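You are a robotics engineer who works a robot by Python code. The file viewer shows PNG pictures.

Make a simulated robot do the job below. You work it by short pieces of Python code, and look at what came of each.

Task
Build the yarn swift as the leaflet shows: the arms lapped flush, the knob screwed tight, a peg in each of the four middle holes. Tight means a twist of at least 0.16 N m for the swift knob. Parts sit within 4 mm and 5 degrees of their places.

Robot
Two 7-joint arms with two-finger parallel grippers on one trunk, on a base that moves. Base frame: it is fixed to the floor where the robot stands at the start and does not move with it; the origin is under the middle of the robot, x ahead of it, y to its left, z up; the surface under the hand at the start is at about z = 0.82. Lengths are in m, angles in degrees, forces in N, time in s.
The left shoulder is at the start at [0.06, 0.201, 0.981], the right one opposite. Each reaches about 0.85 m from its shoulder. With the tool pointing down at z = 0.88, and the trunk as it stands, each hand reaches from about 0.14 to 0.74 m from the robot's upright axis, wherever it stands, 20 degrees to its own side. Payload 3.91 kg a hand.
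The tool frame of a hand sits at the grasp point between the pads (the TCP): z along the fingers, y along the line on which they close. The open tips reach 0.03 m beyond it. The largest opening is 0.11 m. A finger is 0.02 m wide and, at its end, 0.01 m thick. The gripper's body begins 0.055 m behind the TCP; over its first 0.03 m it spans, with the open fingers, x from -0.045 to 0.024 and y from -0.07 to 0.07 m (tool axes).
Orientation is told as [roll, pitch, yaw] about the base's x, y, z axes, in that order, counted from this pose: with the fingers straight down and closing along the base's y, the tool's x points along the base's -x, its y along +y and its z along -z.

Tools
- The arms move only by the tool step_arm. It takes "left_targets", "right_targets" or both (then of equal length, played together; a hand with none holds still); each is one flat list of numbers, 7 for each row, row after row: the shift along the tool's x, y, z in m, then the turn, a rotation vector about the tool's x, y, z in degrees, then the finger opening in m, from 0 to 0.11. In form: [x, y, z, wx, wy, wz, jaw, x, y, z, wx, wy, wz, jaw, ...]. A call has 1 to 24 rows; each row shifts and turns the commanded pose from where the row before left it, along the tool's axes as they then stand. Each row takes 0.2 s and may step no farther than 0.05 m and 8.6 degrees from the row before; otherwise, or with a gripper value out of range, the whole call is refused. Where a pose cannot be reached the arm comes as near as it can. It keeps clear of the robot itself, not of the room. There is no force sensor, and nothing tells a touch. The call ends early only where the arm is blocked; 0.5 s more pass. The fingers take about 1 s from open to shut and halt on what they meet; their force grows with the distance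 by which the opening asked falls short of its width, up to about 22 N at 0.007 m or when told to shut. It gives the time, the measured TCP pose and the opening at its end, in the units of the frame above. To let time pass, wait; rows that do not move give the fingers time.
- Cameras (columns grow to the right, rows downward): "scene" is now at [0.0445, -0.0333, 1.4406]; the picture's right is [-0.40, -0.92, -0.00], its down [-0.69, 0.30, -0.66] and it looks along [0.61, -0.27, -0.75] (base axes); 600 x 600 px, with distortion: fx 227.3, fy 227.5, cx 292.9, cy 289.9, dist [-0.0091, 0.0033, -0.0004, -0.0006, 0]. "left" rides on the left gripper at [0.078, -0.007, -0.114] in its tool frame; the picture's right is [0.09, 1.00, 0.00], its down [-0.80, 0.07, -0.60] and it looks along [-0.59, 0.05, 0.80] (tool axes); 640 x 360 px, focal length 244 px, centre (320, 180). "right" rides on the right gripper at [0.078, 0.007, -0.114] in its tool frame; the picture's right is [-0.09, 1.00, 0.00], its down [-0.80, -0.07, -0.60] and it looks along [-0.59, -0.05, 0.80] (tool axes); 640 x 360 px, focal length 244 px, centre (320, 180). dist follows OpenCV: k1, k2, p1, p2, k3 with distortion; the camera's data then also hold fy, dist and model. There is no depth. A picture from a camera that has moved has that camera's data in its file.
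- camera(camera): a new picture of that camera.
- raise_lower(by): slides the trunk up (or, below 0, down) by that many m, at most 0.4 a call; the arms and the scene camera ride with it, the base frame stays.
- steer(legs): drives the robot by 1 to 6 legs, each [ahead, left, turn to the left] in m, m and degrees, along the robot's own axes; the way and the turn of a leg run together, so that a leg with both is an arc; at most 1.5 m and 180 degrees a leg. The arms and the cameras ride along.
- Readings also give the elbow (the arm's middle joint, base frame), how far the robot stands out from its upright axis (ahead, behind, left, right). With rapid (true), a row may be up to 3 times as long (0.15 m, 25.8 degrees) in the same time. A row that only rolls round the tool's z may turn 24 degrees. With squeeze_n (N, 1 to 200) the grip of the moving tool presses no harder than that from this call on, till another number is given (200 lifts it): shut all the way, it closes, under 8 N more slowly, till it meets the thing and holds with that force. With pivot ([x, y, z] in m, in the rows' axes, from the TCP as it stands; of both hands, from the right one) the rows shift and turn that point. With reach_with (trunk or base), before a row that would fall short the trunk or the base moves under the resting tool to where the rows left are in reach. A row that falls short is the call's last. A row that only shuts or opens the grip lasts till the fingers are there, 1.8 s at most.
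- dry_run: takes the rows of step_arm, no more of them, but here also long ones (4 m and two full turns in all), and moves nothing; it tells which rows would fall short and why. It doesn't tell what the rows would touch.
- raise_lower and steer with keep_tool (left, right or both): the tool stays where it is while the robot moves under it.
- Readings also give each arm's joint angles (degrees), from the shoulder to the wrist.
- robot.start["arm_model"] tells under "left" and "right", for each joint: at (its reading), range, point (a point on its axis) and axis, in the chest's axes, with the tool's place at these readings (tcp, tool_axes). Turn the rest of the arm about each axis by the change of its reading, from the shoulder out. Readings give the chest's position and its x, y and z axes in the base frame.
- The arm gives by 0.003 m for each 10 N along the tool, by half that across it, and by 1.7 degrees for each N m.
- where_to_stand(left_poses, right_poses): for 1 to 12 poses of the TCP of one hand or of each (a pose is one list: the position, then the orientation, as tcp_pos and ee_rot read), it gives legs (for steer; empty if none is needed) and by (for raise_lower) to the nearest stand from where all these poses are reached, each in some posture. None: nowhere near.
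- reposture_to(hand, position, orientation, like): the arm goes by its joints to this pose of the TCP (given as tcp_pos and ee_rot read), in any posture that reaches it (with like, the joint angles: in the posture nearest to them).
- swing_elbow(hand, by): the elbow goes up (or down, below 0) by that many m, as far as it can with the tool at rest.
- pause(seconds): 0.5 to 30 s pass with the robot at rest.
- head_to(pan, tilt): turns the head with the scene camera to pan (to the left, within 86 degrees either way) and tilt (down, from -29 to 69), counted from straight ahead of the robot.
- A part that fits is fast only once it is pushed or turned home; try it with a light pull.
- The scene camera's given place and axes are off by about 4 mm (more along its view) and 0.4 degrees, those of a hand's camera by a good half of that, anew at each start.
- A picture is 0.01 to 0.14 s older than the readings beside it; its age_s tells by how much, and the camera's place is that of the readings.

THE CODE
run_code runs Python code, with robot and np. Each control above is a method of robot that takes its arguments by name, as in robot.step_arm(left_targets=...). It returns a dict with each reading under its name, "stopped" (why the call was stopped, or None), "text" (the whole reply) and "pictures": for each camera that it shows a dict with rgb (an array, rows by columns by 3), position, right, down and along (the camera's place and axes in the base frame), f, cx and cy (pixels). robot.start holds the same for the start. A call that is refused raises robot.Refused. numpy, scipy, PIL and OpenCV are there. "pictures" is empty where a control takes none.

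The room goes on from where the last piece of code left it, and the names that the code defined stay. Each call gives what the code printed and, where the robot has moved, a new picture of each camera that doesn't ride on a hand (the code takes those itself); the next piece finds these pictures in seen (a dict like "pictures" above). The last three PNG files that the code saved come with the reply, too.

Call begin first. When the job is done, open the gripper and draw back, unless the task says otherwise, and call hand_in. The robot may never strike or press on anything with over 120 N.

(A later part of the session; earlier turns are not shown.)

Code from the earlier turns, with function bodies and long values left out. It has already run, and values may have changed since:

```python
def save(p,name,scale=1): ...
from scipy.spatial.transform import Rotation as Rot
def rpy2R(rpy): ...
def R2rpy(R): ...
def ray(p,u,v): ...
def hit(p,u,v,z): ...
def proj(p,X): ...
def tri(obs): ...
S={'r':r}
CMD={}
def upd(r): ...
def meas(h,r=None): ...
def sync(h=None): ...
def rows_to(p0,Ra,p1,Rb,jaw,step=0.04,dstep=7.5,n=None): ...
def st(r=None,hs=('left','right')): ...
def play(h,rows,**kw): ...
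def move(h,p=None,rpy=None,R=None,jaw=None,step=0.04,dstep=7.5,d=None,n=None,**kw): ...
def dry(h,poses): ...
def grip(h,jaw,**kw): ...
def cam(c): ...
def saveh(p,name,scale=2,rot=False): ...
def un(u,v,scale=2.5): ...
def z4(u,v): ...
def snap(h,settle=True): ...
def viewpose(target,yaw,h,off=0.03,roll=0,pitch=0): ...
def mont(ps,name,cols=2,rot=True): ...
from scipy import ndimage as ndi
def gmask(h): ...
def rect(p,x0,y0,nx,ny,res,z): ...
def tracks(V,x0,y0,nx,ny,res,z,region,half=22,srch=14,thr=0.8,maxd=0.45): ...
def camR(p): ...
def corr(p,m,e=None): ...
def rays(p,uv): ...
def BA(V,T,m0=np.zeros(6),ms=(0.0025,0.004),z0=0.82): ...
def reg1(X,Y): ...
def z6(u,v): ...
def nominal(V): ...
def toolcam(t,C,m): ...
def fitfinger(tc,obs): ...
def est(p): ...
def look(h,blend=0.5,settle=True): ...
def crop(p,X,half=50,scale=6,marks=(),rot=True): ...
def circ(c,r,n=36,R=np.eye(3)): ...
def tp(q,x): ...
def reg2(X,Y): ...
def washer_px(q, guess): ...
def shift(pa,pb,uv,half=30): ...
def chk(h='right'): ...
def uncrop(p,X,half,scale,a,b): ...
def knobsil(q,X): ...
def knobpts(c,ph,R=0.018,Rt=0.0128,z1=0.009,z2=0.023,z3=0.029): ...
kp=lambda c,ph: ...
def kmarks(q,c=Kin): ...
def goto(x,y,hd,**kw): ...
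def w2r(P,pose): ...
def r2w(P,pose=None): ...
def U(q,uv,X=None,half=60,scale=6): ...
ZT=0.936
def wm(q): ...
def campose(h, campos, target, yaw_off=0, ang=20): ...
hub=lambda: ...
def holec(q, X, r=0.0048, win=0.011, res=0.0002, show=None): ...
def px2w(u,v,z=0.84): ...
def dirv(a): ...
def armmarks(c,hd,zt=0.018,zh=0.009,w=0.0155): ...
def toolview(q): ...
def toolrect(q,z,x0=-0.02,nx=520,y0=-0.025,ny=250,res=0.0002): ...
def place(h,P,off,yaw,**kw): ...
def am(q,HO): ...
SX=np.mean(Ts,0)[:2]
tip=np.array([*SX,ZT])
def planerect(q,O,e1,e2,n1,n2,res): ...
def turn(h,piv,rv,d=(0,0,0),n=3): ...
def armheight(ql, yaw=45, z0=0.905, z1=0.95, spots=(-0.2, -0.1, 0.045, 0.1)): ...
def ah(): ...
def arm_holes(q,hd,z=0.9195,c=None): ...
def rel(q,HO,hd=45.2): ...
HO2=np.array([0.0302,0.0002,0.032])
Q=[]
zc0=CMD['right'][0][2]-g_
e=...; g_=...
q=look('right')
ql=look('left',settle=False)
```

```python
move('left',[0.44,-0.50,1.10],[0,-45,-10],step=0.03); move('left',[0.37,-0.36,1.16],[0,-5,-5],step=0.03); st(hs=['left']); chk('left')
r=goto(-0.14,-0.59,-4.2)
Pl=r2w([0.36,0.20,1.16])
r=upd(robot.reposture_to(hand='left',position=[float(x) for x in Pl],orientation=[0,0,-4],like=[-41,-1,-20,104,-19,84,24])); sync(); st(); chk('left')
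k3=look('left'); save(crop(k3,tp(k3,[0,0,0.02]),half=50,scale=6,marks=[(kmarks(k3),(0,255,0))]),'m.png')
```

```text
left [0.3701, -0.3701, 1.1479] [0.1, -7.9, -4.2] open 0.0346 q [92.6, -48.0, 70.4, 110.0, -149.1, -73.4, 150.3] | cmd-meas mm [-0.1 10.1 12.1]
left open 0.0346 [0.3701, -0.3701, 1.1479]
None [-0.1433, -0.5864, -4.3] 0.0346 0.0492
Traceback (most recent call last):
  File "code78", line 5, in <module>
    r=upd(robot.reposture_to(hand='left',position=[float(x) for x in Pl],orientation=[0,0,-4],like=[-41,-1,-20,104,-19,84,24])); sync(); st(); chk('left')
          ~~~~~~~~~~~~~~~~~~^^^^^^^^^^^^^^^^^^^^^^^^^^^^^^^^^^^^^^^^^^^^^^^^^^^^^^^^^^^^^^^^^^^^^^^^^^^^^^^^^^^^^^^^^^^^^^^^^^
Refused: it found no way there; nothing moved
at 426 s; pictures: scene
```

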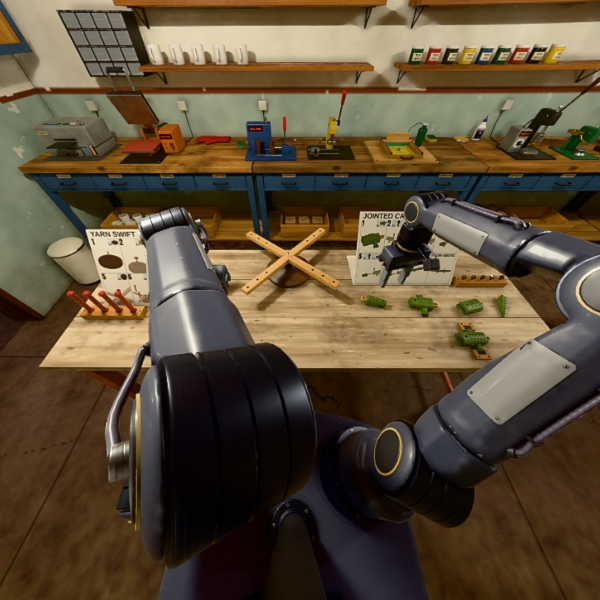

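```python
AM=robot.start['arm_model']
def fk(h,q,r=None):
    r=r or S['r']; m=AM[h]; Rr=np.eye(3); t=np.zeros(3); pts=[]
    for a,p_,ax,qq in zip(m['at'],m['point'],m['axis'],q):
        p_=np.array(p_); pts.append(Rr@p_+t)
        Rj=Rot.from_rotvec(np.radians(qq-a)*np.array(ax)/np.linalg.norm(ax)).as_matrix()
        t=t+Rr@(p_-Rj@p_); Rr=Rr@Rj
    Cc=np.array(r['chest axes']).T; o=np.array(r['chest position'])
    Rt=Cc@Rr@np.array(m['tool_axes']).T; u,_,vt=np.linalg.svd(Rt)
    return o+Cc@(Rr@np.array(m['tcp'])+t), u@vt, [o+Cc@x for x in pts]
qa=np.array(S['r']['left_joint angles']); P_,R_,pts=fk('left',qa); print(qa,P_,R2rpy(R_),S['r']['left_tcp_pos'],S['r']['left_ee_rot'],pts[3],S['r']['left_elbow'])
WP=[[80,-25,75,105,-149,-40,150],[60,-5,70,100,-149,-5,150],[20,0,35,100,-90,5,90],[-20,0,-5,100,-30,10,30],[-41,-1,-20,102,-19,45,24],[-41,-1,-20,104,-19,84,24]]
prevq=qa
for w in WP:
    for f in (0.5,1):
        P_,R_,pts=fk('left',prevq+f*(np.array(w)-prevq)); print(f,'tcp',P_,'z',R_[:,2].round(2),'elbow',pts[3],'wrist',pts[5])
    prevq=np.array(w)
```

```text
[  92.8  -48.    70.6  109.9 -149.1  -73.5  150.3] [ 0.2394 -0.4241  1.1465] [ 0.026  -7.7525 -4.334 ] [0.2416, -0.4261, 1.1456] [0.0, -7.8, -4.3] [-0.068  -0.5496  1.4024] [-0.065, -0.5501, 1.4046]
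0.5 tcp [ 0.2976 -0.4392  1.1858] z [ 0.43 -0.12 -0.9 ] elbow [-0.0881 -0.4851  1.4279] wrist [ 0.2099 -0.4137  1.3693]
1 tcp [ 0.3474 -0.4577  1.2402] z [ 0.66 -0.26 -0.7 ] elbow [-0.0951 -0.4162  1.4399] wrist [ 0.2116 -0.4038  1.384 ]
0.5 tcp [ 0.3848 -0.4601  1.3136] z [ 0.84 -0.33 -0.42] elbow [-0.0955 -0.3541  1.4388] wrist [ 0.2118 -0.3917  1.3997]
1 tcp [ 0.4145 -0.4514  1.3751] z [ 0.93 -0.33 -0.14] elbow [-0.076  -0.2986  1.429 ] wrist [ 0.2231 -0.3837  1.4039]
0.5 tcp [ 0.4173 -0.4486  1.3898] z [ 0.95 -0.32 -0.07] elbow [-0.0714 -0.2835  1.4244] wrist [ 0.2235 -0.3832  1.4036]
1 tcp [ 0.4243 -0.4508  1.3764] z [ 0.95 -0.29 -0.1 ] elbow [-0.0595 -0.2754  1.4214] wrist [ 0.2294 -0.391   1.3979]
0.5 tcp [ 0.4226 -0.4495  1.3622] z [ 0.94 -0.29 -0.17] elbow [-0.0594 -0.2753  1.4214] wrist [ 0.2294 -0.3909  1.3979]
1 tcp [ 0.4163 -0.4586  1.3477] z [ 0.91 -0.33 -0.24] elbow [-0.0594 -0.2753  1.4214] wrist [ 0.2294 -0.3909  1.3979]
0.5 tcp [ 0.3834 -0.4697  1.2938] z [ 0.79 -0.32 -0.52] elbow [-0.0618 -0.2737  1.4209] wrist [ 0.2208 -0.4042  1.4   ]
1 tcp [ 0.3323 -0.4802  1.2483] z [ 0.59 -0.31 -0.75] elbow [-0.0636 -0.2714  1.42  ] wrist [ 0.2119 -0.4166  1.4016]
0.5 tcp [ 0.2759 -0.4531  1.2053] z [ 0.32 -0.17 -0.93] elbow [-0.0636 -0.2714  1.42  ] wrist [ 0.2108 -0.4181  1.3965]
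1 tcp [ 0.2117 -0.4209  1.1864] z [ 0.01 -0.01 -1.  ] elbow [-0.0636 -0.2714  1.42  ] wrist [ 0.2096 -0.4194  1.3913]
at 426 s; pictures: none, as the robot has not moved
```

```python
def jgo(h,w):
    P_,R_,_=fk(h,w)
    r=upd(robot.reposture_to(hand=h,position=[float(x) for x in P_],orientation=[float(x) for x in R2rpy(R_)],like=[float(x) for x in w])); sync()
    print(r['stopped'],r[h+'_joint angles'],r[h+'_tcp_pos'],r[h+'_opening'])
for w in WP:
    try: jgo('left',w)
    except robot.Refused as ex: print('refused',w,ex); break
```

```text
None [81.1, -28.3, 72.8, 105.4, -142.8, -42.4, 145.0] [0.346, -0.4566, 1.2386] 0.0346
None [58.6, -6.1, 67.7, 100.5, -138.3, -5.4, 139.9] [0.4153, -0.4507, 1.3744] 0.0346
refused [20, 0, 35, 100, -90, 5, 90] it found no way there; nothing moved
at 429 s; pictures: scene
```

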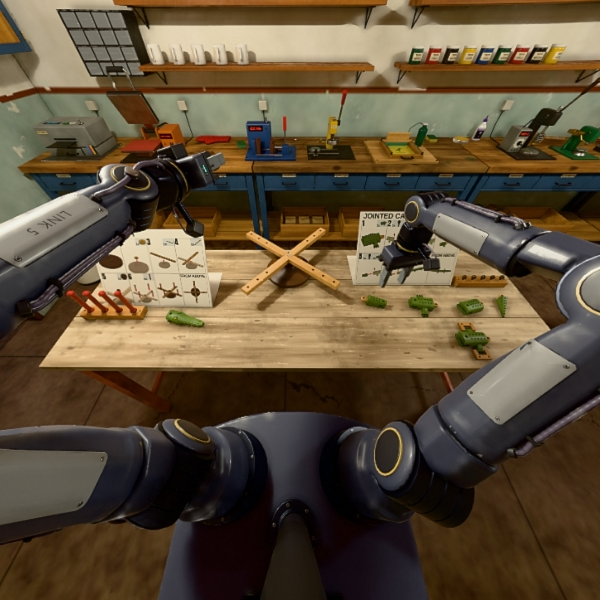

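```python
for w in [[-41,-1,-20,102,-19,45,24],[-41,8,-15,100,-25,30,24],[-30,15,-10,95,-40,25,40],[10,10,25,95,-70,25,70]]:
    try: jgo('left',w); break
    except robot.Refused as ex: print('refused',w,ex)
```

```text
refused [-41, -1, -20, 102, -19, 45, 24] it found no way there; nothing moved
refused [-41, 8, -15, 100, -25, 30, 24] it found no way there; nothing moved
refused [-30, 15, -10, 95, -40, 25, 40] it found no way there; nothing moved
refused [10, 10, 25, 95, -70, 25, 70] it found no way there; nothing moved
at 429 s; pictures: scene
```

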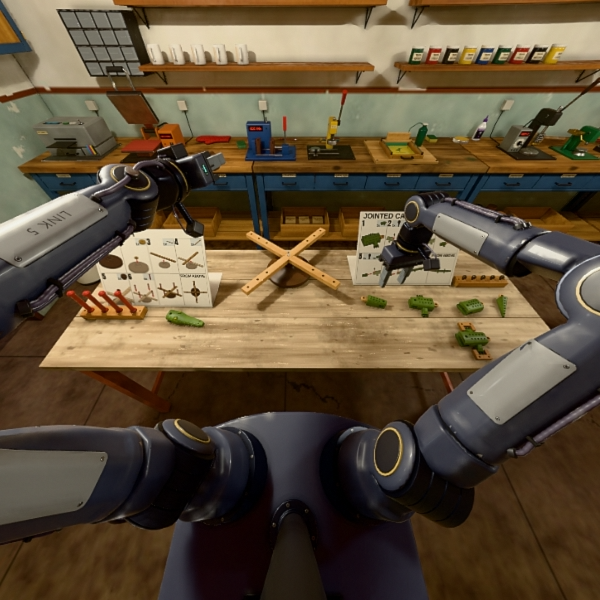

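```python
def trygo(h,w):
    try: jgo(h,w); return True
    except robot.Refused as ex: print('refused',w,ex); return False
q_=np.array(S['r']['left_joint angles'])
for w in [[58.6,-6,67.7,100,-138,25,140],[58.6,-6,67.7,100,-100,28,105],[58.6,-6,67.7,100,-60,30,70],[58.6,-6,67.7,100,-25,35,35]]:
    if not trygo('left',w): break
```

```text
None [53.9, -5.9, 63.0, 100.3, -138.0, 24.9, 139.5] [0.4225, -0.359, 1.4392] 0.0346
None [59.8, -7.5, 67.2, 100.5, -99.8, 26.2, 106.0] [0.4207, -0.3328, 1.3843] 0.0346
None [54.9, -6.1, 63.7, 100.2, -59.3, 29.7, 69.0] [0.4066, -0.3536, 1.3206] 0.0346
None [55.4, -6.3, 64.2, 100.1, -24.2, 35.2, 34.3] [0.3809, -0.3994, 1.2783] 0.0346
at 436 s; pictures: scene
```

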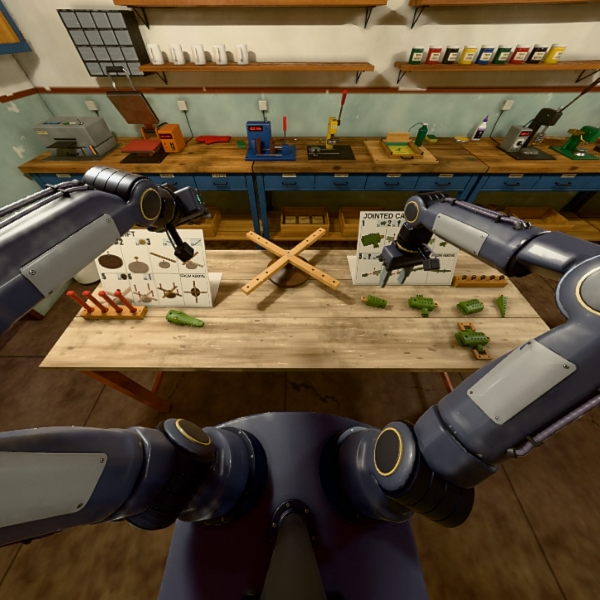

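```python
for w in [[50,8,59,98,-24,55,30],[20,10,30,96,-24,65,30],[-10,12,5,94,-22,72,28],[-40,12,-18,94,-19,80,24]]:
    if not trygo('left',w): break
st(); k3=look('left'); save(crop(k3,tp(k3,[0,0,0.02]),half=50,scale=6,marks=[(kmarks(k3),(0,255,0))]),'m.png')
```

```text
None [48.4, 6.9, 56.1, 98.2, -21.9, 54.6, 28.1] [0.3542, -0.3766, 1.1813] 0.0346
None [20.5, 9.5, 30.2, 96.0, -23.5, 65.2, 29.5] [0.3356, -0.3848, 1.1573] 0.0346
None [-10.0, 11.5, 4.8, 94.4, -21.9, 72.0, 27.9] [0.3188, -0.4254, 1.1633] 0.0346
None [-37.1, 11.5, -14.5, 94.0, -19.7, 80.7, 24.5] [0.2756, -0.4673, 1.1867] 0.0346
left [0.2756, -0.4673, 1.1867] [2.7, -3.7, -6.2] open 0.0346 q [-37.1, 11.5, -14.5, 94.0, -19.7, 80.7, 24.5] | cmd-meas mm [0. 0. 0.]
right [0.3216, -0.9055, 1.1013] [0.2, 0.0, 9.8] open 0.0492 q [21.9, 24.3, 29.3, 85.5, -32.4, 77.3, -0.4] | cmd-meas mm [0. 0. 0.]
at 442 s; pictures: scene, m.png
```

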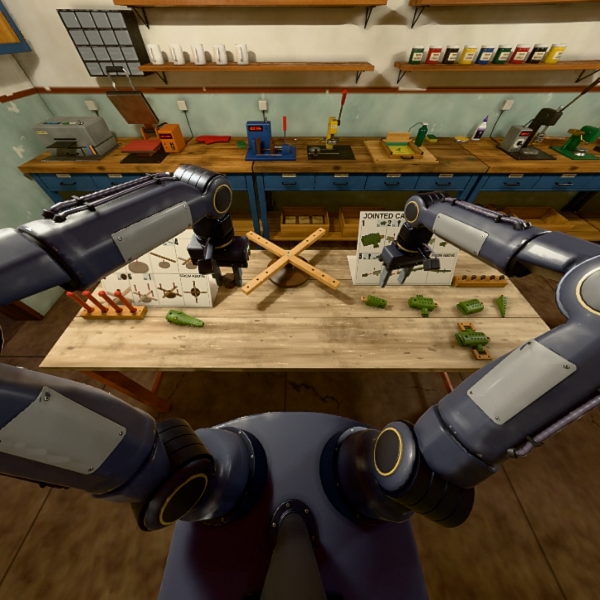

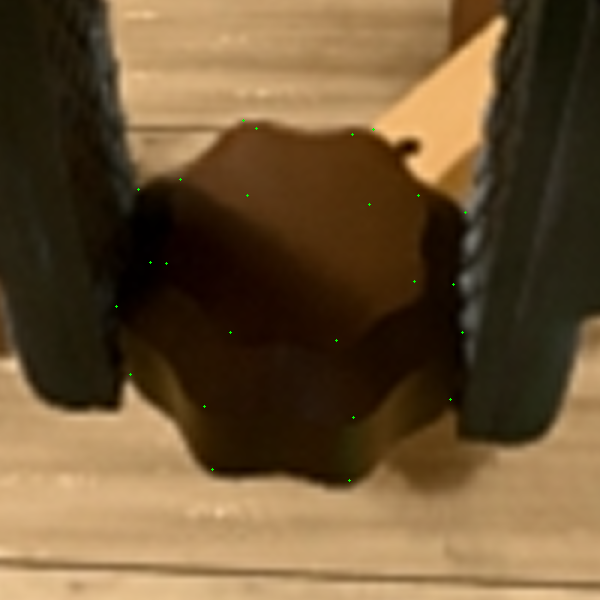

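```python
CR_={'hd':45.1,'c':SX.copy()}
def cross_fit(q,z=0.9187,verbose=True,win=0.012):
    sp=[0.1297,0.1796,0.2295]; M=[];P=[]
    for k in range(4):
        for s in sp:
            X=np.array([*CR_['c'],z])+s*dirv(CR_['hd']+90*k)
            if (X-q['position'])@q['along']<0.03: continue
            h=holec(q,X,r=0.0046,win=win)
            if h is not None and 0.0042<h[1]<0.0051: M.append(s*np.exp(1j*np.pi/2*k)); P.append(h[0][0]+1j*h[0][1])
    M=np.array(M);P=np.array(P)
    if len(M)<2: print('too few holes',len(M)); return None
    co=np.linalg.lstsq(np.c_[np.ones(len(M)),M],P,rcond=None)[0]; res=np.abs(co[0]+co[1]*M-P)
    sc_=abs(co[1]); cp=q['position']; c=np.array([co[0].real,co[0].imag]); c=cp[:2]+(c-cp[:2])/sc_; zt=cp[2]+(z-cp[2])/sc_
    hd=np.degrees(np.angle(co[1]))
    if verbose: print('n',len(M),'centre',c,'hd',round(hd,2),'ztop',round(zt,4),'res',round(res.max()*1000,2),end=' ')
    return c,hd,zt
_gm=gmask
def gmask(h,_c={}):
    return _gm(h)
r=goto(-0.012,-0.63,-4.2)
KO=np.array([0.0004,0,0.0355])
move('left',[0.55,-0.58,1.06],[0,0,20],step=0.03)
place('left',[SX[0],SX[1],ZT+0.04],KO,45,step=0.02); q1=look('left'); f=cross_fit(q1); print(S['r']['left_joint angles'])
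place('left',[SX[0],SX[1],ZT+0.02],KO,118,step=0.02); q2=look('left'); f=cross_fit(q2); print(S['r']['left_joint angles']); chk('left')
mont([q1,q2],'m.png')
```

```text
None [-0.0043, -0.6284, -4.2] 0.0346 0.0492
n 6 centre [ 0.634  -0.6239] hd 45.1 ztop 0.9188 res 0.31 [-24.1, 65.4, -20.1, 42.2, -1.1, 79.0, 64.0]
n 4 centre [ 0.6338 -0.6245] hd 45.19 ztop 0.9175 res 0.11 [-28.0, 68.0, -32.2, 44.8, 10.4, 75.9, 132.7]
left open 0.0346 [0.6328, -0.6258, 0.9899]
at 451 s; pictures: scene, m.png
```

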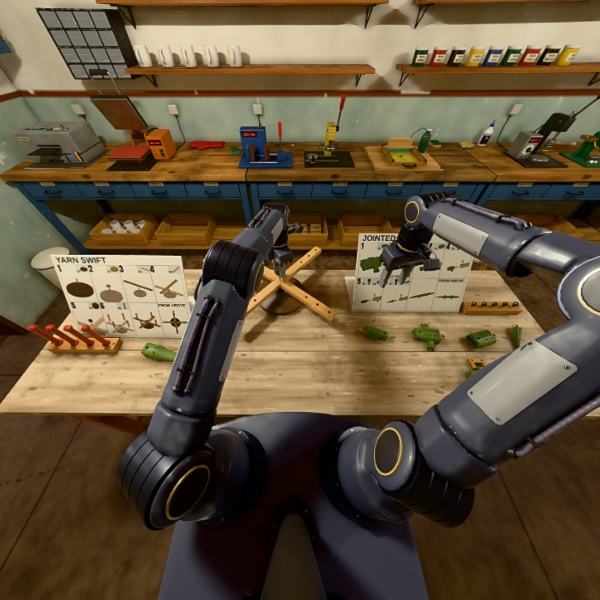

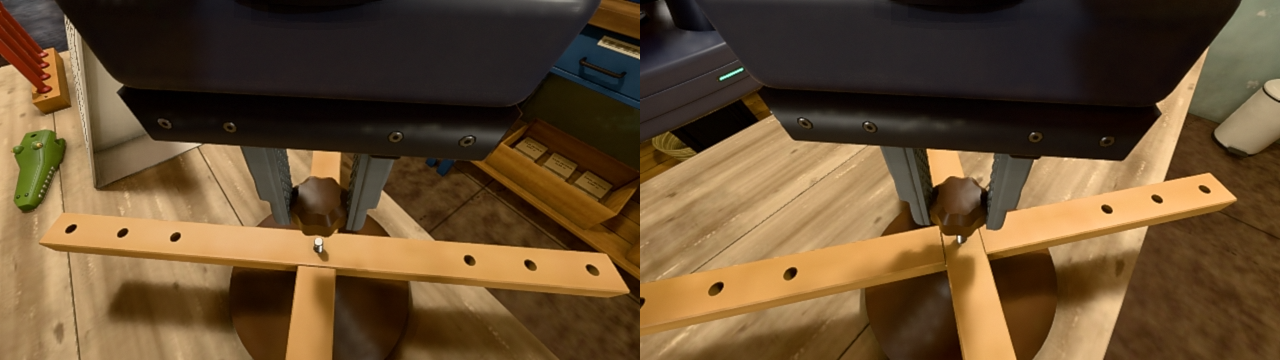

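```python
CR_['c']=np.array([0.6339,-0.6243]); SX=CR_['c'].copy(); tip=np.array([*SX,ZT])
P,Rr=campose('right',[0.425,-0.825,0.965],tip,ang=14); print(P,R2rpy(Rr))
dry('right',[([0.48,-0.78,1.06],[0,-40,35]),(P,Rr)])
move('right',[0.48,-0.78,1.06],[0,-40,35],jaw=0.09,step=0.03); move('right',P,R=Rr,step=0.02); print(S['r']['right_joint angles'],S['r']['right_elbow'])
def krel(q):
    f=cross_fit(q)
    c,hd,zt=f; H=tp(q,KO); print('| knob-centre mm',((H[:2]-c)*1000).round(2),'over arms',round((H[2]-zt)*1000,1),'rpy',R2rpy(q['R']).round(2)); return H[:2]-c,H[2]-zt,hd
place('left',[SX[0],SX[1],ZT+0.012],KO,135,step=0.01); q=look('left'); e,g_,hd=krel(q)
move('left',d=[-e[0],-e[1],0.0205-g_],n=3); q=look('left',blend=0); e,g_,hd=krel(q)
qr=look('right'); print(S['r']['left_joint angles'])
mont([crop(q,tp(q,KO),half=60,scale=6),crop(qr,tip,half=30,scale=12,marks=[(circ(tip,0.0035,8),(255,0,0)),(circ(tp(q,KO),0.0105,16),(0,255,0))])],'m.png',rot=False)
```

```text
[ 0.5264 -0.7373  0.9987] [  0.     -70.2833  43.8531]
every row is in reach
[33.3, 48.4, 37.8, 115.1, -52.4, -20.9, -16.1] [0.2324, -1.0569, 1.266]
n 5 centre [ 0.6333 -0.6252] hd 45.21 ztop 0.9196 res 0.16 | knob-centre mm [-0.4   0.03] over arms 30.1 rpy [ -0.19  -0.14 135.14]
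n 5 centre [ 0.6332 -0.6258] hd 45.19 ztop 0.9194 res 0.28 | knob-centre mm [1.21 0.03] over arms 21.1 rpy [ -0.09  -0.12 135.14]
[-28.3, 69.9, -34.8, 44.9, 13.3, 74.6, 148.5]
at 459 s; pictures: scene, m.png
```

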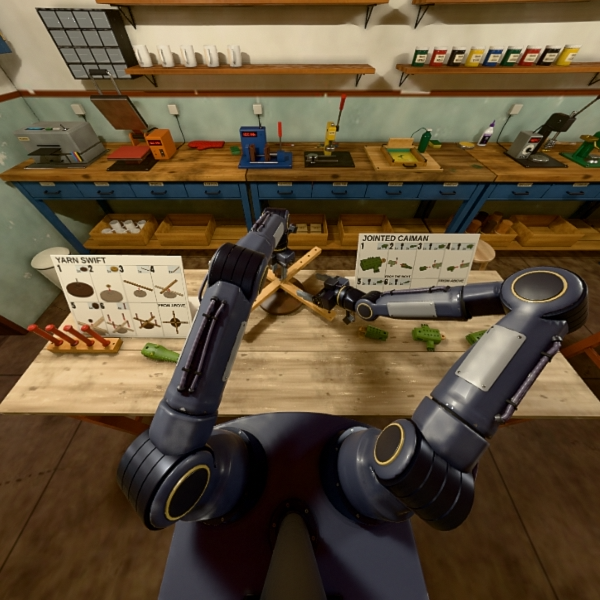

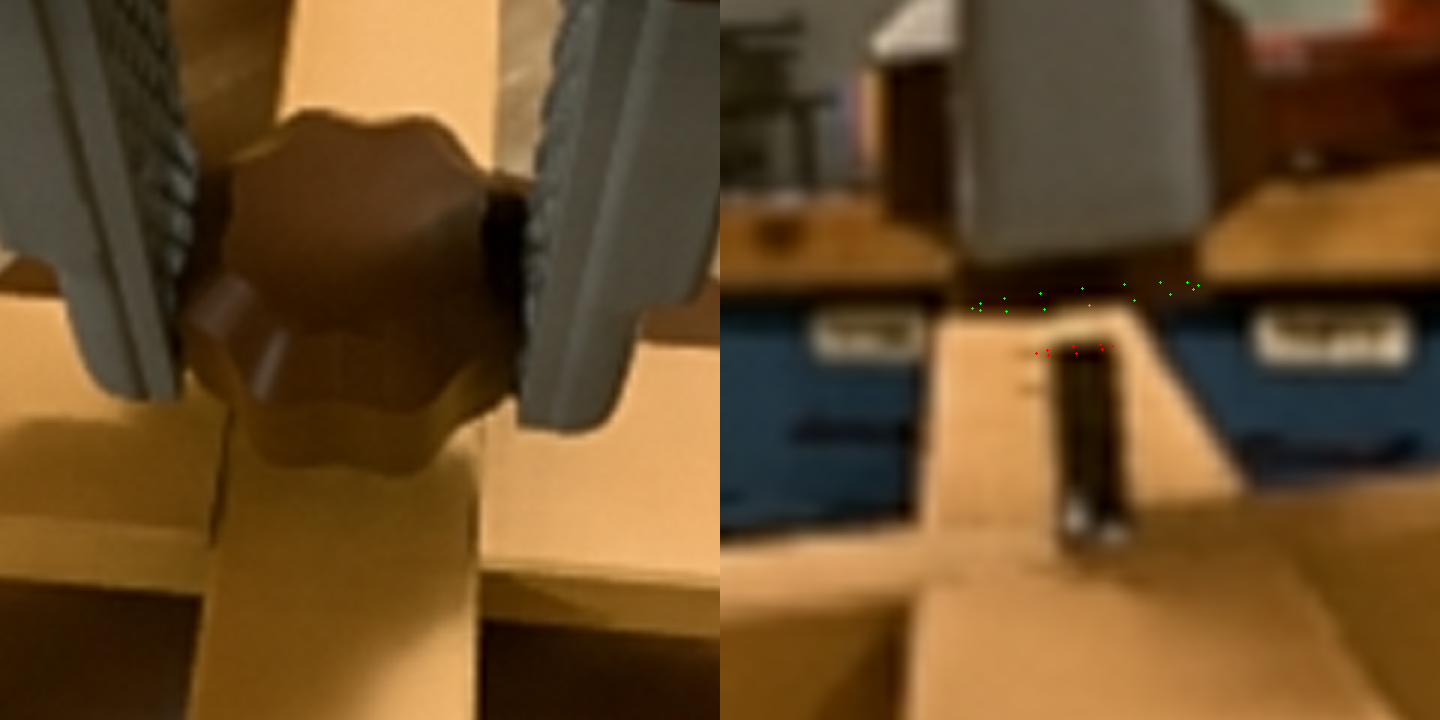

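```python
KO=np.array([-0.0006,0,0.0363])
move('left',d=-0.0008*dirv(45)-0.0002*dirv(135)+[0,0,-0.001],n=2); q=look('left',blend=0); e,g_,hd=krel(q)
zk0=CMD['left'][0][2]-g_; Qr=[]
for k in range(7):
    move('left',d=[-0.4*e[0],-0.4*e[1],-0.0015],n=2); q=look('left',blend=0); e,g_,hd=krel(q)
    lag=g_-(CMD['left'][0][2]-zk0); print('    lag',round(lag*1000,1)); Qr.append(look('right',settle=False,blend=0))
    if lag>0.0016: break
mont([crop(x,tip,half=24,scale=10) for x in Qr],'m.png',cols=4,rot=False)
```

```text
n 5 centre [ 0.633 -0.625] hd 45.19 ztop 0.9194 res 0.28 | knob-centre mm [-0.28  0.92] over arms 19.6 rpy [ -0.12  -0.11 135.13]
n 5 centre [ 0.6333 -0.6256] hd 45.25 ztop 0.9192 res 0.25 | knob-centre mm [-0.05 -0.31] over arms 18.2 rpy [ -0.12  -0.13 135.19]
    lag 0.1
n 5 centre [ 0.6336 -0.6257] hd 45.23 ztop 0.9189 res 0.26 | knob-centre mm [0.58 0.17] over arms 16.4 rpy [ -0.14  -0.14 135.16]
    lag -0.3
n 5 centre [ 0.6331 -0.6267] hd 45.14 ztop 0.9189 res 0.27 | knob-centre mm [0.7  0.35] over arms 15.5 rpy [ -0.1   -0.18 135.09]
    lag 0.3
n 5 centre [ 0.6331 -0.6259] hd 45.21 ztop 0.9198 res 0.21 | knob-centre mm [-0.42 -0.21] over arms 14.0 rpy [ -0.19  -0.12 135.14]
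    lag 0.3
n 5 centre [ 0.6339 -0.6253] hd 45.2 ztop 0.9193 res 0.22 | knob-centre mm [0.08 0.56] over arms 11.4 rpy [ -0.14  -0.12 135.14]
    lag -0.7
n 5 centre [ 0.633  -0.6254] hd 45.21 ztop 0.9191 res 0.26 | knob-centre mm [-0.19  0.09] over arms 9.9 rpy [ -0.11  -0.14 135.17]
    lag -0.7
n 5 centre [ 0.6337 -0.6261] hd 45.23 ztop 0.9193 res 0.26 | knob-centre mm [-0.57  0.31] over arms 9.0 rpy [ -0.2   -0.19 135.17]
    lag -0.1
at 468 s; pictures: scene, m.png
```

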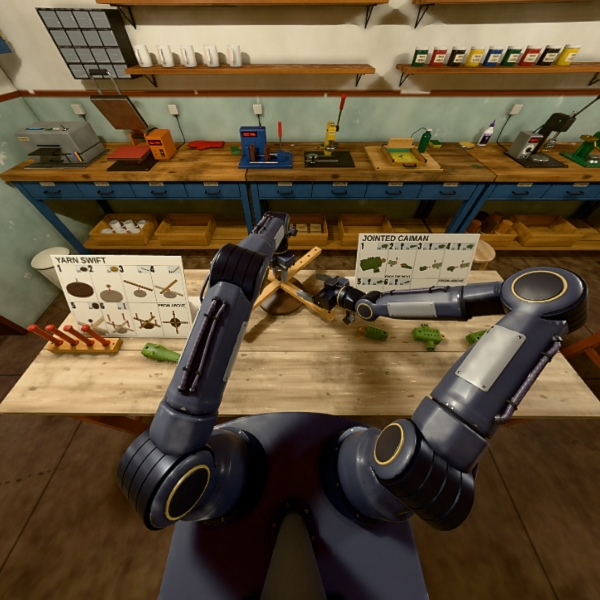

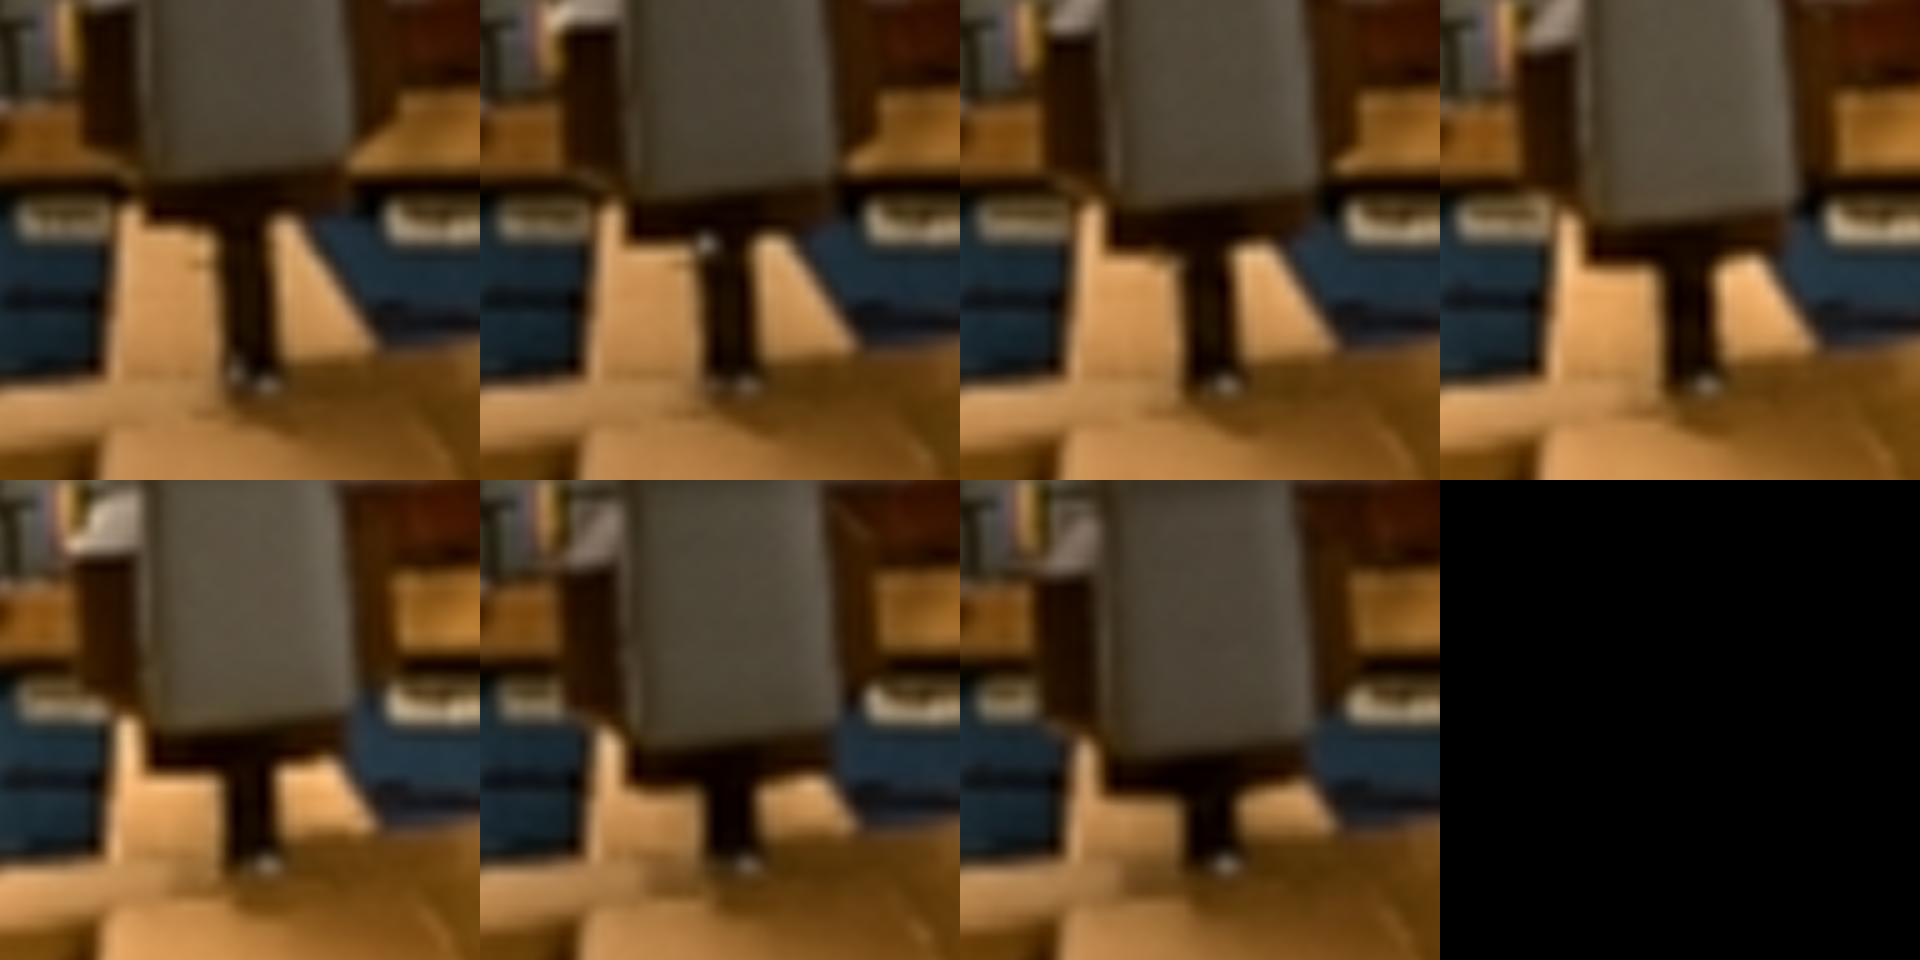

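```python
for k in range(6):
    move('left',d=[-0.3*e[0],-0.3*e[1],-0.0012],n=2); q=look('left',blend=0); e,g_,hd=krel(q)
    lag=g_-(CMD['left'][0][2]-zk0); print('    lag',round(lag*1000,1))
    if lag>0.0016: break
qr=look('right',settle=False,blend=0)
mont([crop(q,tp(q,KO),half=60,scale=6),crop(qr,tip,half=30,scale=12)],'m.png',rot=False)
```

```text
n 5 centre [ 0.6329 -0.6252] hd 45.17 ztop 0.9191 res 0.34 | knob-centre mm [0.12 0.59] over arms 7.1 rpy [ -0.1   -0.17 135.12]
    lag -0.8
n 5 centre [ 0.6329 -0.6252] hd 45.17 ztop 0.9191 res 0.36 | knob-centre mm [0.12 0.58] over arms 7.1 rpy [ -0.09  -0.17 135.12]
    lag 0.4
n 5 centre [ 0.633  -0.6251] hd 45.19 ztop 0.9191 res 0.27 | knob-centre mm [0.02 0.47] over arms 7.2 rpy [ -0.16  -0.18 135.12]
    lag 1.6
at 471 s; pictures: scene, m.png
```

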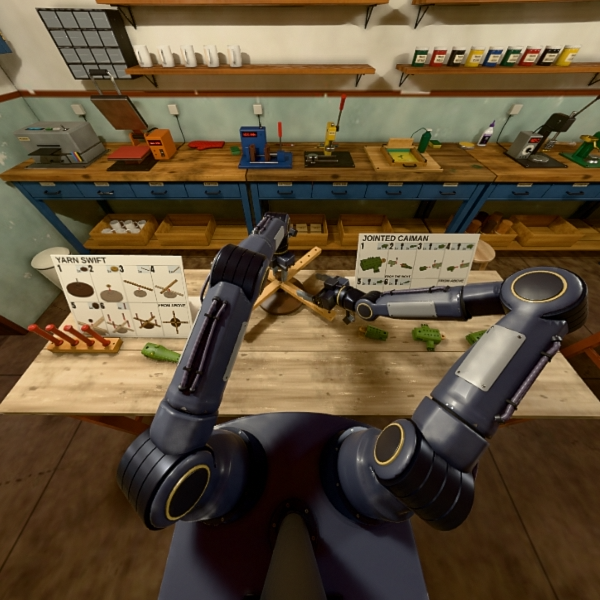

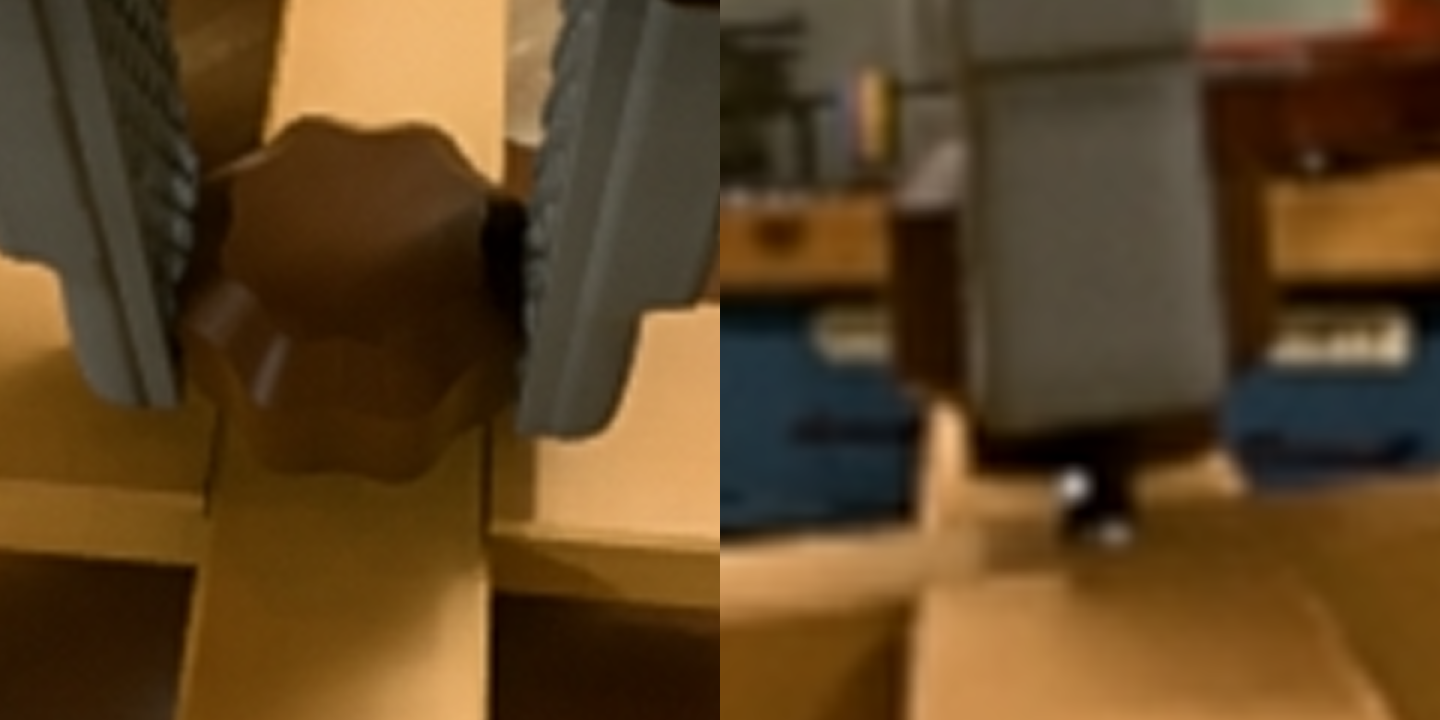

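```python
def screw(deg,dz=0.0,step=8.0):
    n=int(np.ceil(abs(deg)/step))
    return turn('left',KO,[0,0,deg],d=[0,0,dz],n=n)
def status():
    global e,g_,hd,q
    q=look('left',blend=0); e,g_,hd=krel(q); CR_['hd']=hd
    yl=(R2rpy(q['R'])[2]-R2rpy(CMD['left'][1])[2]+180)%360-180
    lag=g_-(CMD['left'][0][2]-zk0)
    print('    z lag',round(lag*1000,1),'yaw lag',round(yl,2),'open',q['open'],'q7',S['r']['left_joint angles'][6]); return lag,yl
status()
for k in range(3):
    screw(90,dz=-0.0003); lag,yl=status()
    if abs(yl)>0.6: break
qr=look('right',settle=False,blend=0)
mont([crop(q,tp(q,KO),half=60,scale=6),crop(qr,tip,half=30,scale=12)],'m.png',rot=False)
```

```text
n 5 centre [ 0.633  -0.6251] hd 45.19 ztop 0.9191 res 0.26 | knob-centre mm [0.02 0.47] over arms 7.2 rpy [ -0.16  -0.19 135.12]
    z lag 1.6 yaw lag 0.05 open 0.0348 q7 148.4
n 4 centre [ 0.6336 -0.6242] hd 45.19 ztop 0.9192 res 0.14 | knob-centre mm [ 0.7 -0.6] over arms 6.9 rpy [-0.21 -0.25 45.  ]
    z lag 1.7 yaw lag -0.07 open 0.0348 q7 64.8
n 4 centre [ 0.6352 -0.6243] hd 45.13 ztop 0.9185 res 0.11 | knob-centre mm [ 0.1  -0.95] over arms 6.6 rpy [  0.11  -0.34 -45.09]
    z lag 1.7 yaw lag -0.16 open 0.0348 q7 -19.1
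n 5 centre [ 0.6349 -0.6255] hd 45.25 ztop 0.9191 res 0.31 | knob-centre mm [-0.63 -0.66] over arms 6.2 rpy [   0.18    0.08 -134.74]
    z lag 1.5 yaw lag 0.19 open 0.0348 q7 -103.9
at 481 s; pictures: scene, m.png
```

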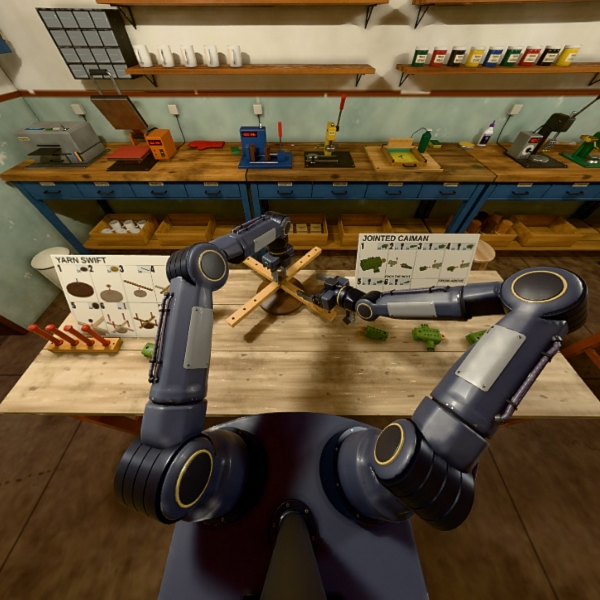

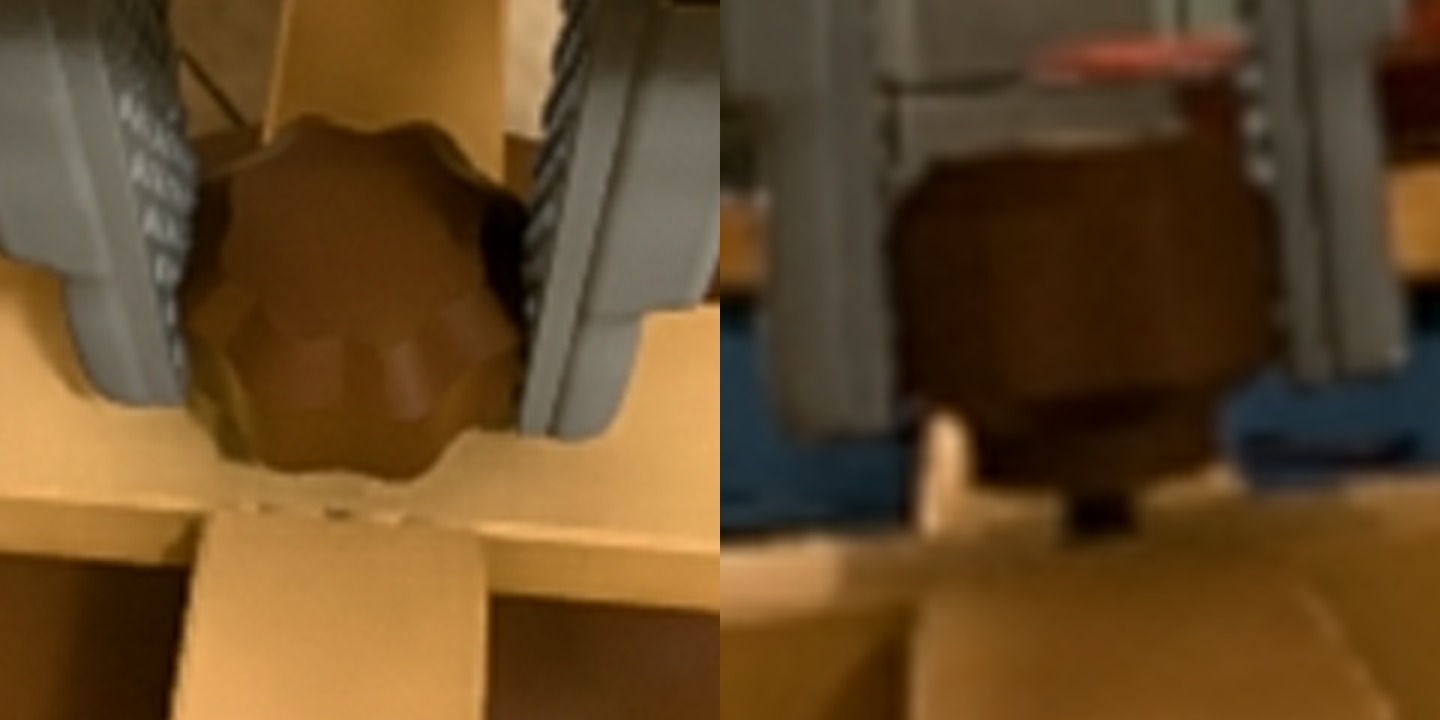

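```python
KO=np.array([0.0,0.0003,0.0363]); PITCH=0.00125
def regrip(back=270,sq=10):
    grip('left',0.052)
    rows=[[0,0,0,0,0,-back/np.ceil(back/22.5),0.052]]*int(np.ceil(back/22.5)); play('left',rows)
    qq=look('left',blend=0); f=cross_fit(qq,verbose=False); H=tp(qq,KO); ee=H[:2]-f[0]
    move('left',d=[-0.7*ee[0],-0.7*ee[1],0],n=1)
    grip('left',0.04,squeeze_n=sq); grip('left',0.0)
move('left',d=[0,0,0.0013],n=1)
for s_ in range(3):
    regrip(); status()
    for k in range(3):
        screw(90,dz=-PITCH/4); lag,yl=status()
        if abs(yl)>0.6: break
    if abs(yl)>0.6: break
    print('--')
qr=look('right',settle=False,blend=0)
mont([crop(q,tp(q,KO),half=60,scale=6),crop(qr,tip,half=30,scale=12)],'m.png',rot=False)
```

```text
n 5 centre [ 0.6327 -0.6263] hd 45.15 ztop 0.9191 res 0.2 | knob-centre mm [-0.12 -0.05] over arms 6.0 rpy [ -0.03  -0.09 135.2 ]
    z lag 0.1 yaw lag 0.13 open 0.0351 q7 148.5
n 4 centre [ 0.6331 -0.6238] hd 45.09 ztop 0.9185 res 0.24 | knob-centre mm [ 0.46 -0.75] over arms 5.8 rpy [ 0.09 -0.11 44.87]
    z lag 0.2 yaw lag -0.2 open 0.0351 q7 64.6
n 4 centre [ 0.6344 -0.6256] hd 45.11 ztop 0.9185 res 0.14 | knob-centre mm [ 0.06 -0.55] over arms 5.6 rpy [  0.01   0.19 -44.81]
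    z lag 0.4 yaw lag 0.12 open 0.0351 q7 -19.1
n 4 centre [ 0.6335 -0.6255] hd 45.11 ztop 0.9191 res 0.14 | knob-centre mm [-0.11 -0.65] over arms 5.6 rpy [   0.06    0.2  -135.24]
    z lag 0.7 yaw lag -0.31 open 0.0351 q7 -104.2
--
n 5 centre [ 0.634  -0.6257] hd 45.1 ztop 0.9184 res 0.24 | knob-centre mm [-0.12  0.06] over arms 7.7 rpy [ -0.05  -0.08 134.81]
    z lag 2.8 yaw lag -0.26 open 0.0351 q7 148.2
n 4 centre [ 0.6337 -0.6235] hd 45.18 ztop 0.9192 res 0.11 | knob-centre mm [ 0.31 -0.45] over arms 7.5 rpy [-0.18 -0.14 44.83]
    z lag 2.8 yaw lag -0.24 open 0.0351 q7 64.5
n 4 centre [ 0.6355 -0.6244] hd 45.13 ztop 0.9186 res 0.12 | knob-centre mm [ 0.2  -0.67] over arms 7.2 rpy [ -0.05  -0.04 -44.83]
    z lag 2.8 yaw lag 0.1 open 0.0351 q7 -19.1
n 4 centre [ 0.6347 -0.6255] hd 45.19 ztop 0.9185 res 0.16 | knob-centre mm [-0.34 -0.77] over arms 6.8 rpy [   0.23    0.   -135.13]
    z lag 2.8 yaw lag -0.2 open 0.0351 q7 -104.1
--
n 4 centre [ 0.6336 -0.6256] hd 45.15 ztop 0.9195 res 0.13 | knob-centre mm [-0.72  0.44] over arms 6.0 rpy [  0.11  -0.13 134.98]
    z lag 1.9 yaw lag -0.09 open 0.0348 q7 148.2
n 4 centre [ 0.6334 -0.6241] hd 45.1 ztop 0.9186 res 0.22 | knob-centre mm [ 0.96 -0.15] over arms 5.7 rpy [-0.17 -0.27 45.05]
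    z lag 2.0 yaw lag -0.02 open 0.0348 q7 64.9
n 4 centre [ 0.6348 -0.6244] hd 45.12 ztop 0.9195 res 0.14 | knob-centre mm [ 0.63 -1.16] over arms 5.5 rpy [ -0.07  -0.49 -44.92]
    z lag 2.1 yaw lag 0.01 open 0.0348 q7 -19.1
n 4 centre [ 0.6341 -0.6251] hd 45.16 ztop 0.919 res 0.12 | knob-centre mm [-0.6  -1.22] over arms 5.4 rpy [   0.05   -0.39 -135.12]
    z lag 2.3 yaw lag -0.19 open 0.0348 q7 -104.2
--
at 531 s; pictures: scene, m.png
```

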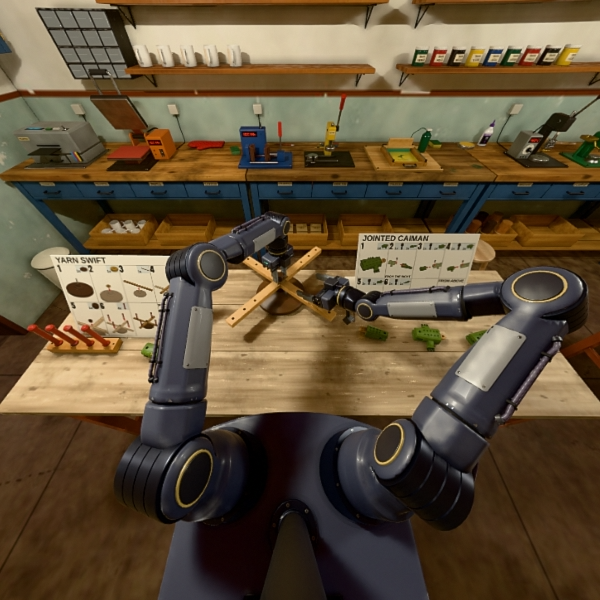

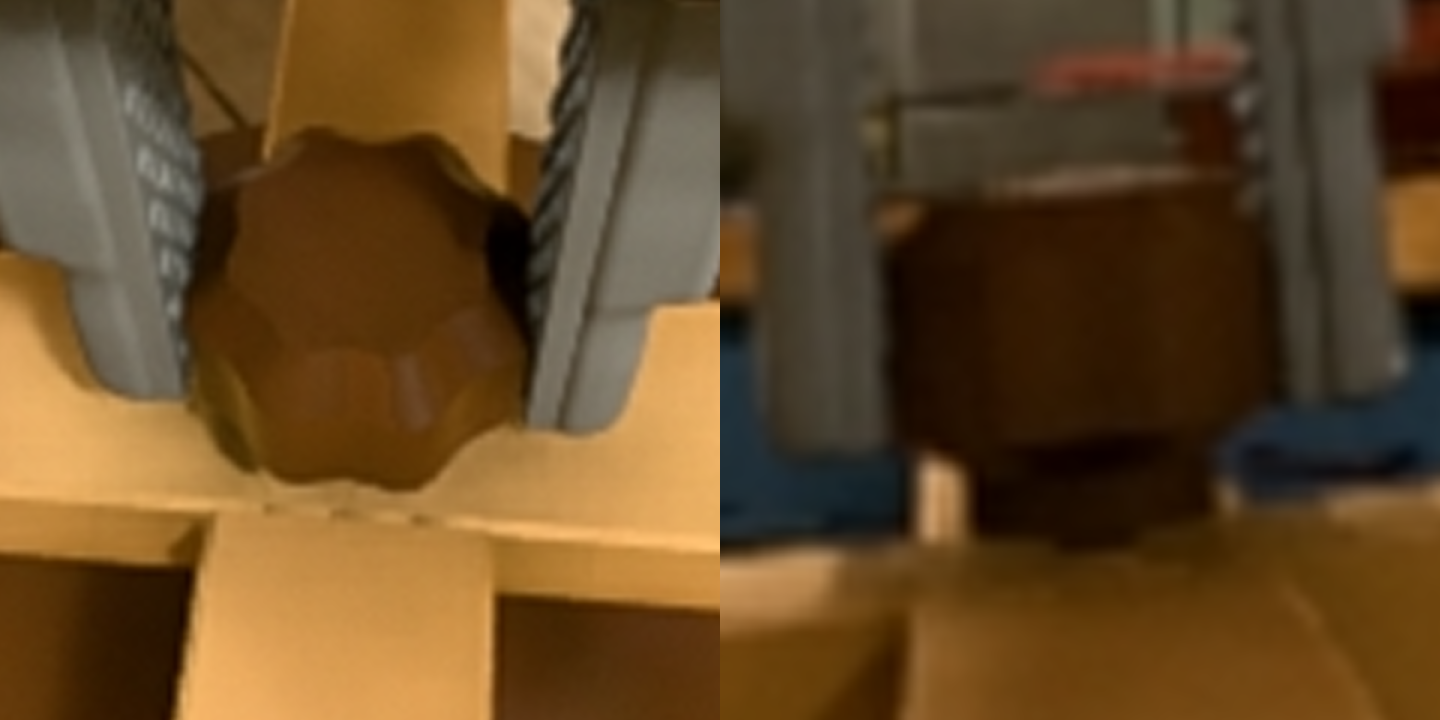

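```python
def knob_top(qr):
    zz=np.arange(0.958,0.940,-0.0001); acc=0
    for s in np.linspace(-0.004,0.004,5):
        P=np.array([*SX,0])+s*dirv(135)+np.outer(zz,[0,0,1]); uv=proj(qr,P); im=qr['rgb'].astype(float)
        acc=acc+ndi.map_coordinates(im[...,2]+im[...,1],[uv[:,1],uv[:,0]],order=1)
    g=ndi.gaussian_filter1d(acc,4,order=1); return round(zz[np.argmin(g)]*1000,1)
print(knob_top(qr))
def status2():
    global q
    q=look('left',blend=0); f=cross_fit(q,verbose=False)
    yl=(R2rpy(q['R'])[2]-R2rpy(CMD['left'][1])[2]+180)%360-180
    hd=None
    if f is not None: hd=f[1]; CR_['hd']=hd
    print('yaw',round(R2rpy(q['R'])[2],1),'lag',round(yl,2),'open',q['open'],'cross',None if hd is None else round(hd,2),'z',q['tcp'][2].round(4),'cmd z',CMD['left'][0][2].round(4)); return yl,hd,q['open']
done=False
for s_ in range(2):
    regrip(); yl,hd0,o0=status2()
    for k in range(6):
        screw(45,dz=-PITCH/8); yl,hd,o=status2()
        if abs(yl)>0.6 or o>o0+0.0004 or (hd is not None and abs(hd-hd0)>0.8): done=True; break
    qr=look('right',settle=False,blend=0); print('-- top',knob_top(qr))
    if done: break
mont([crop(q,tp(q,KO),half=60,scale=6),crop(qr,tip,half=30,scale=12)],'m.png',rot=False)
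```

```text
950.3
yaw 134.8 lag -0.24 open 0.0347 cross 45.12 z 0.9618 cmd z 0.9573
too few holes 0
yaw 90.1 lag -0.01 open 0.0347 cross None z 0.961 cmd z 0.9571
yaw 44.9 lag -0.14 open 0.0347 cross 45.06 z 0.9616 cmd z 0.957
too few holes 0
yaw -0.2 lag -0.27 open 0.0347 cross None z 0.9619 cmd z 0.9568
yaw -44.8 lag 0.15 open 0.0347 cross 45.1 z 0.9613 cmd z 0.9566
too few holes 0
yaw -90.0 lag -0.04 open 0.0347 cross None z 0.961 cmd z 0.9565
yaw -135.2 lag -0.26 open 0.0347 cross 45.2 z 0.9614 cmd z 0.9563
-- top 950.1
yaw 135.1 lag 0.04 open 0.0347 cross 45.18 z 0.9614 cmd z 0.9563
too few holes 0
yaw 89.7 lag -0.37 open 0.0347 cross None z 0.9616 cmd z 0.9562
yaw 45.6 lag 0.52 open 0.0356 cross 45.12 z 0.9608 cmd z 0.956
-- top 949.7
at 560 s; pictures: scene, m.png
```

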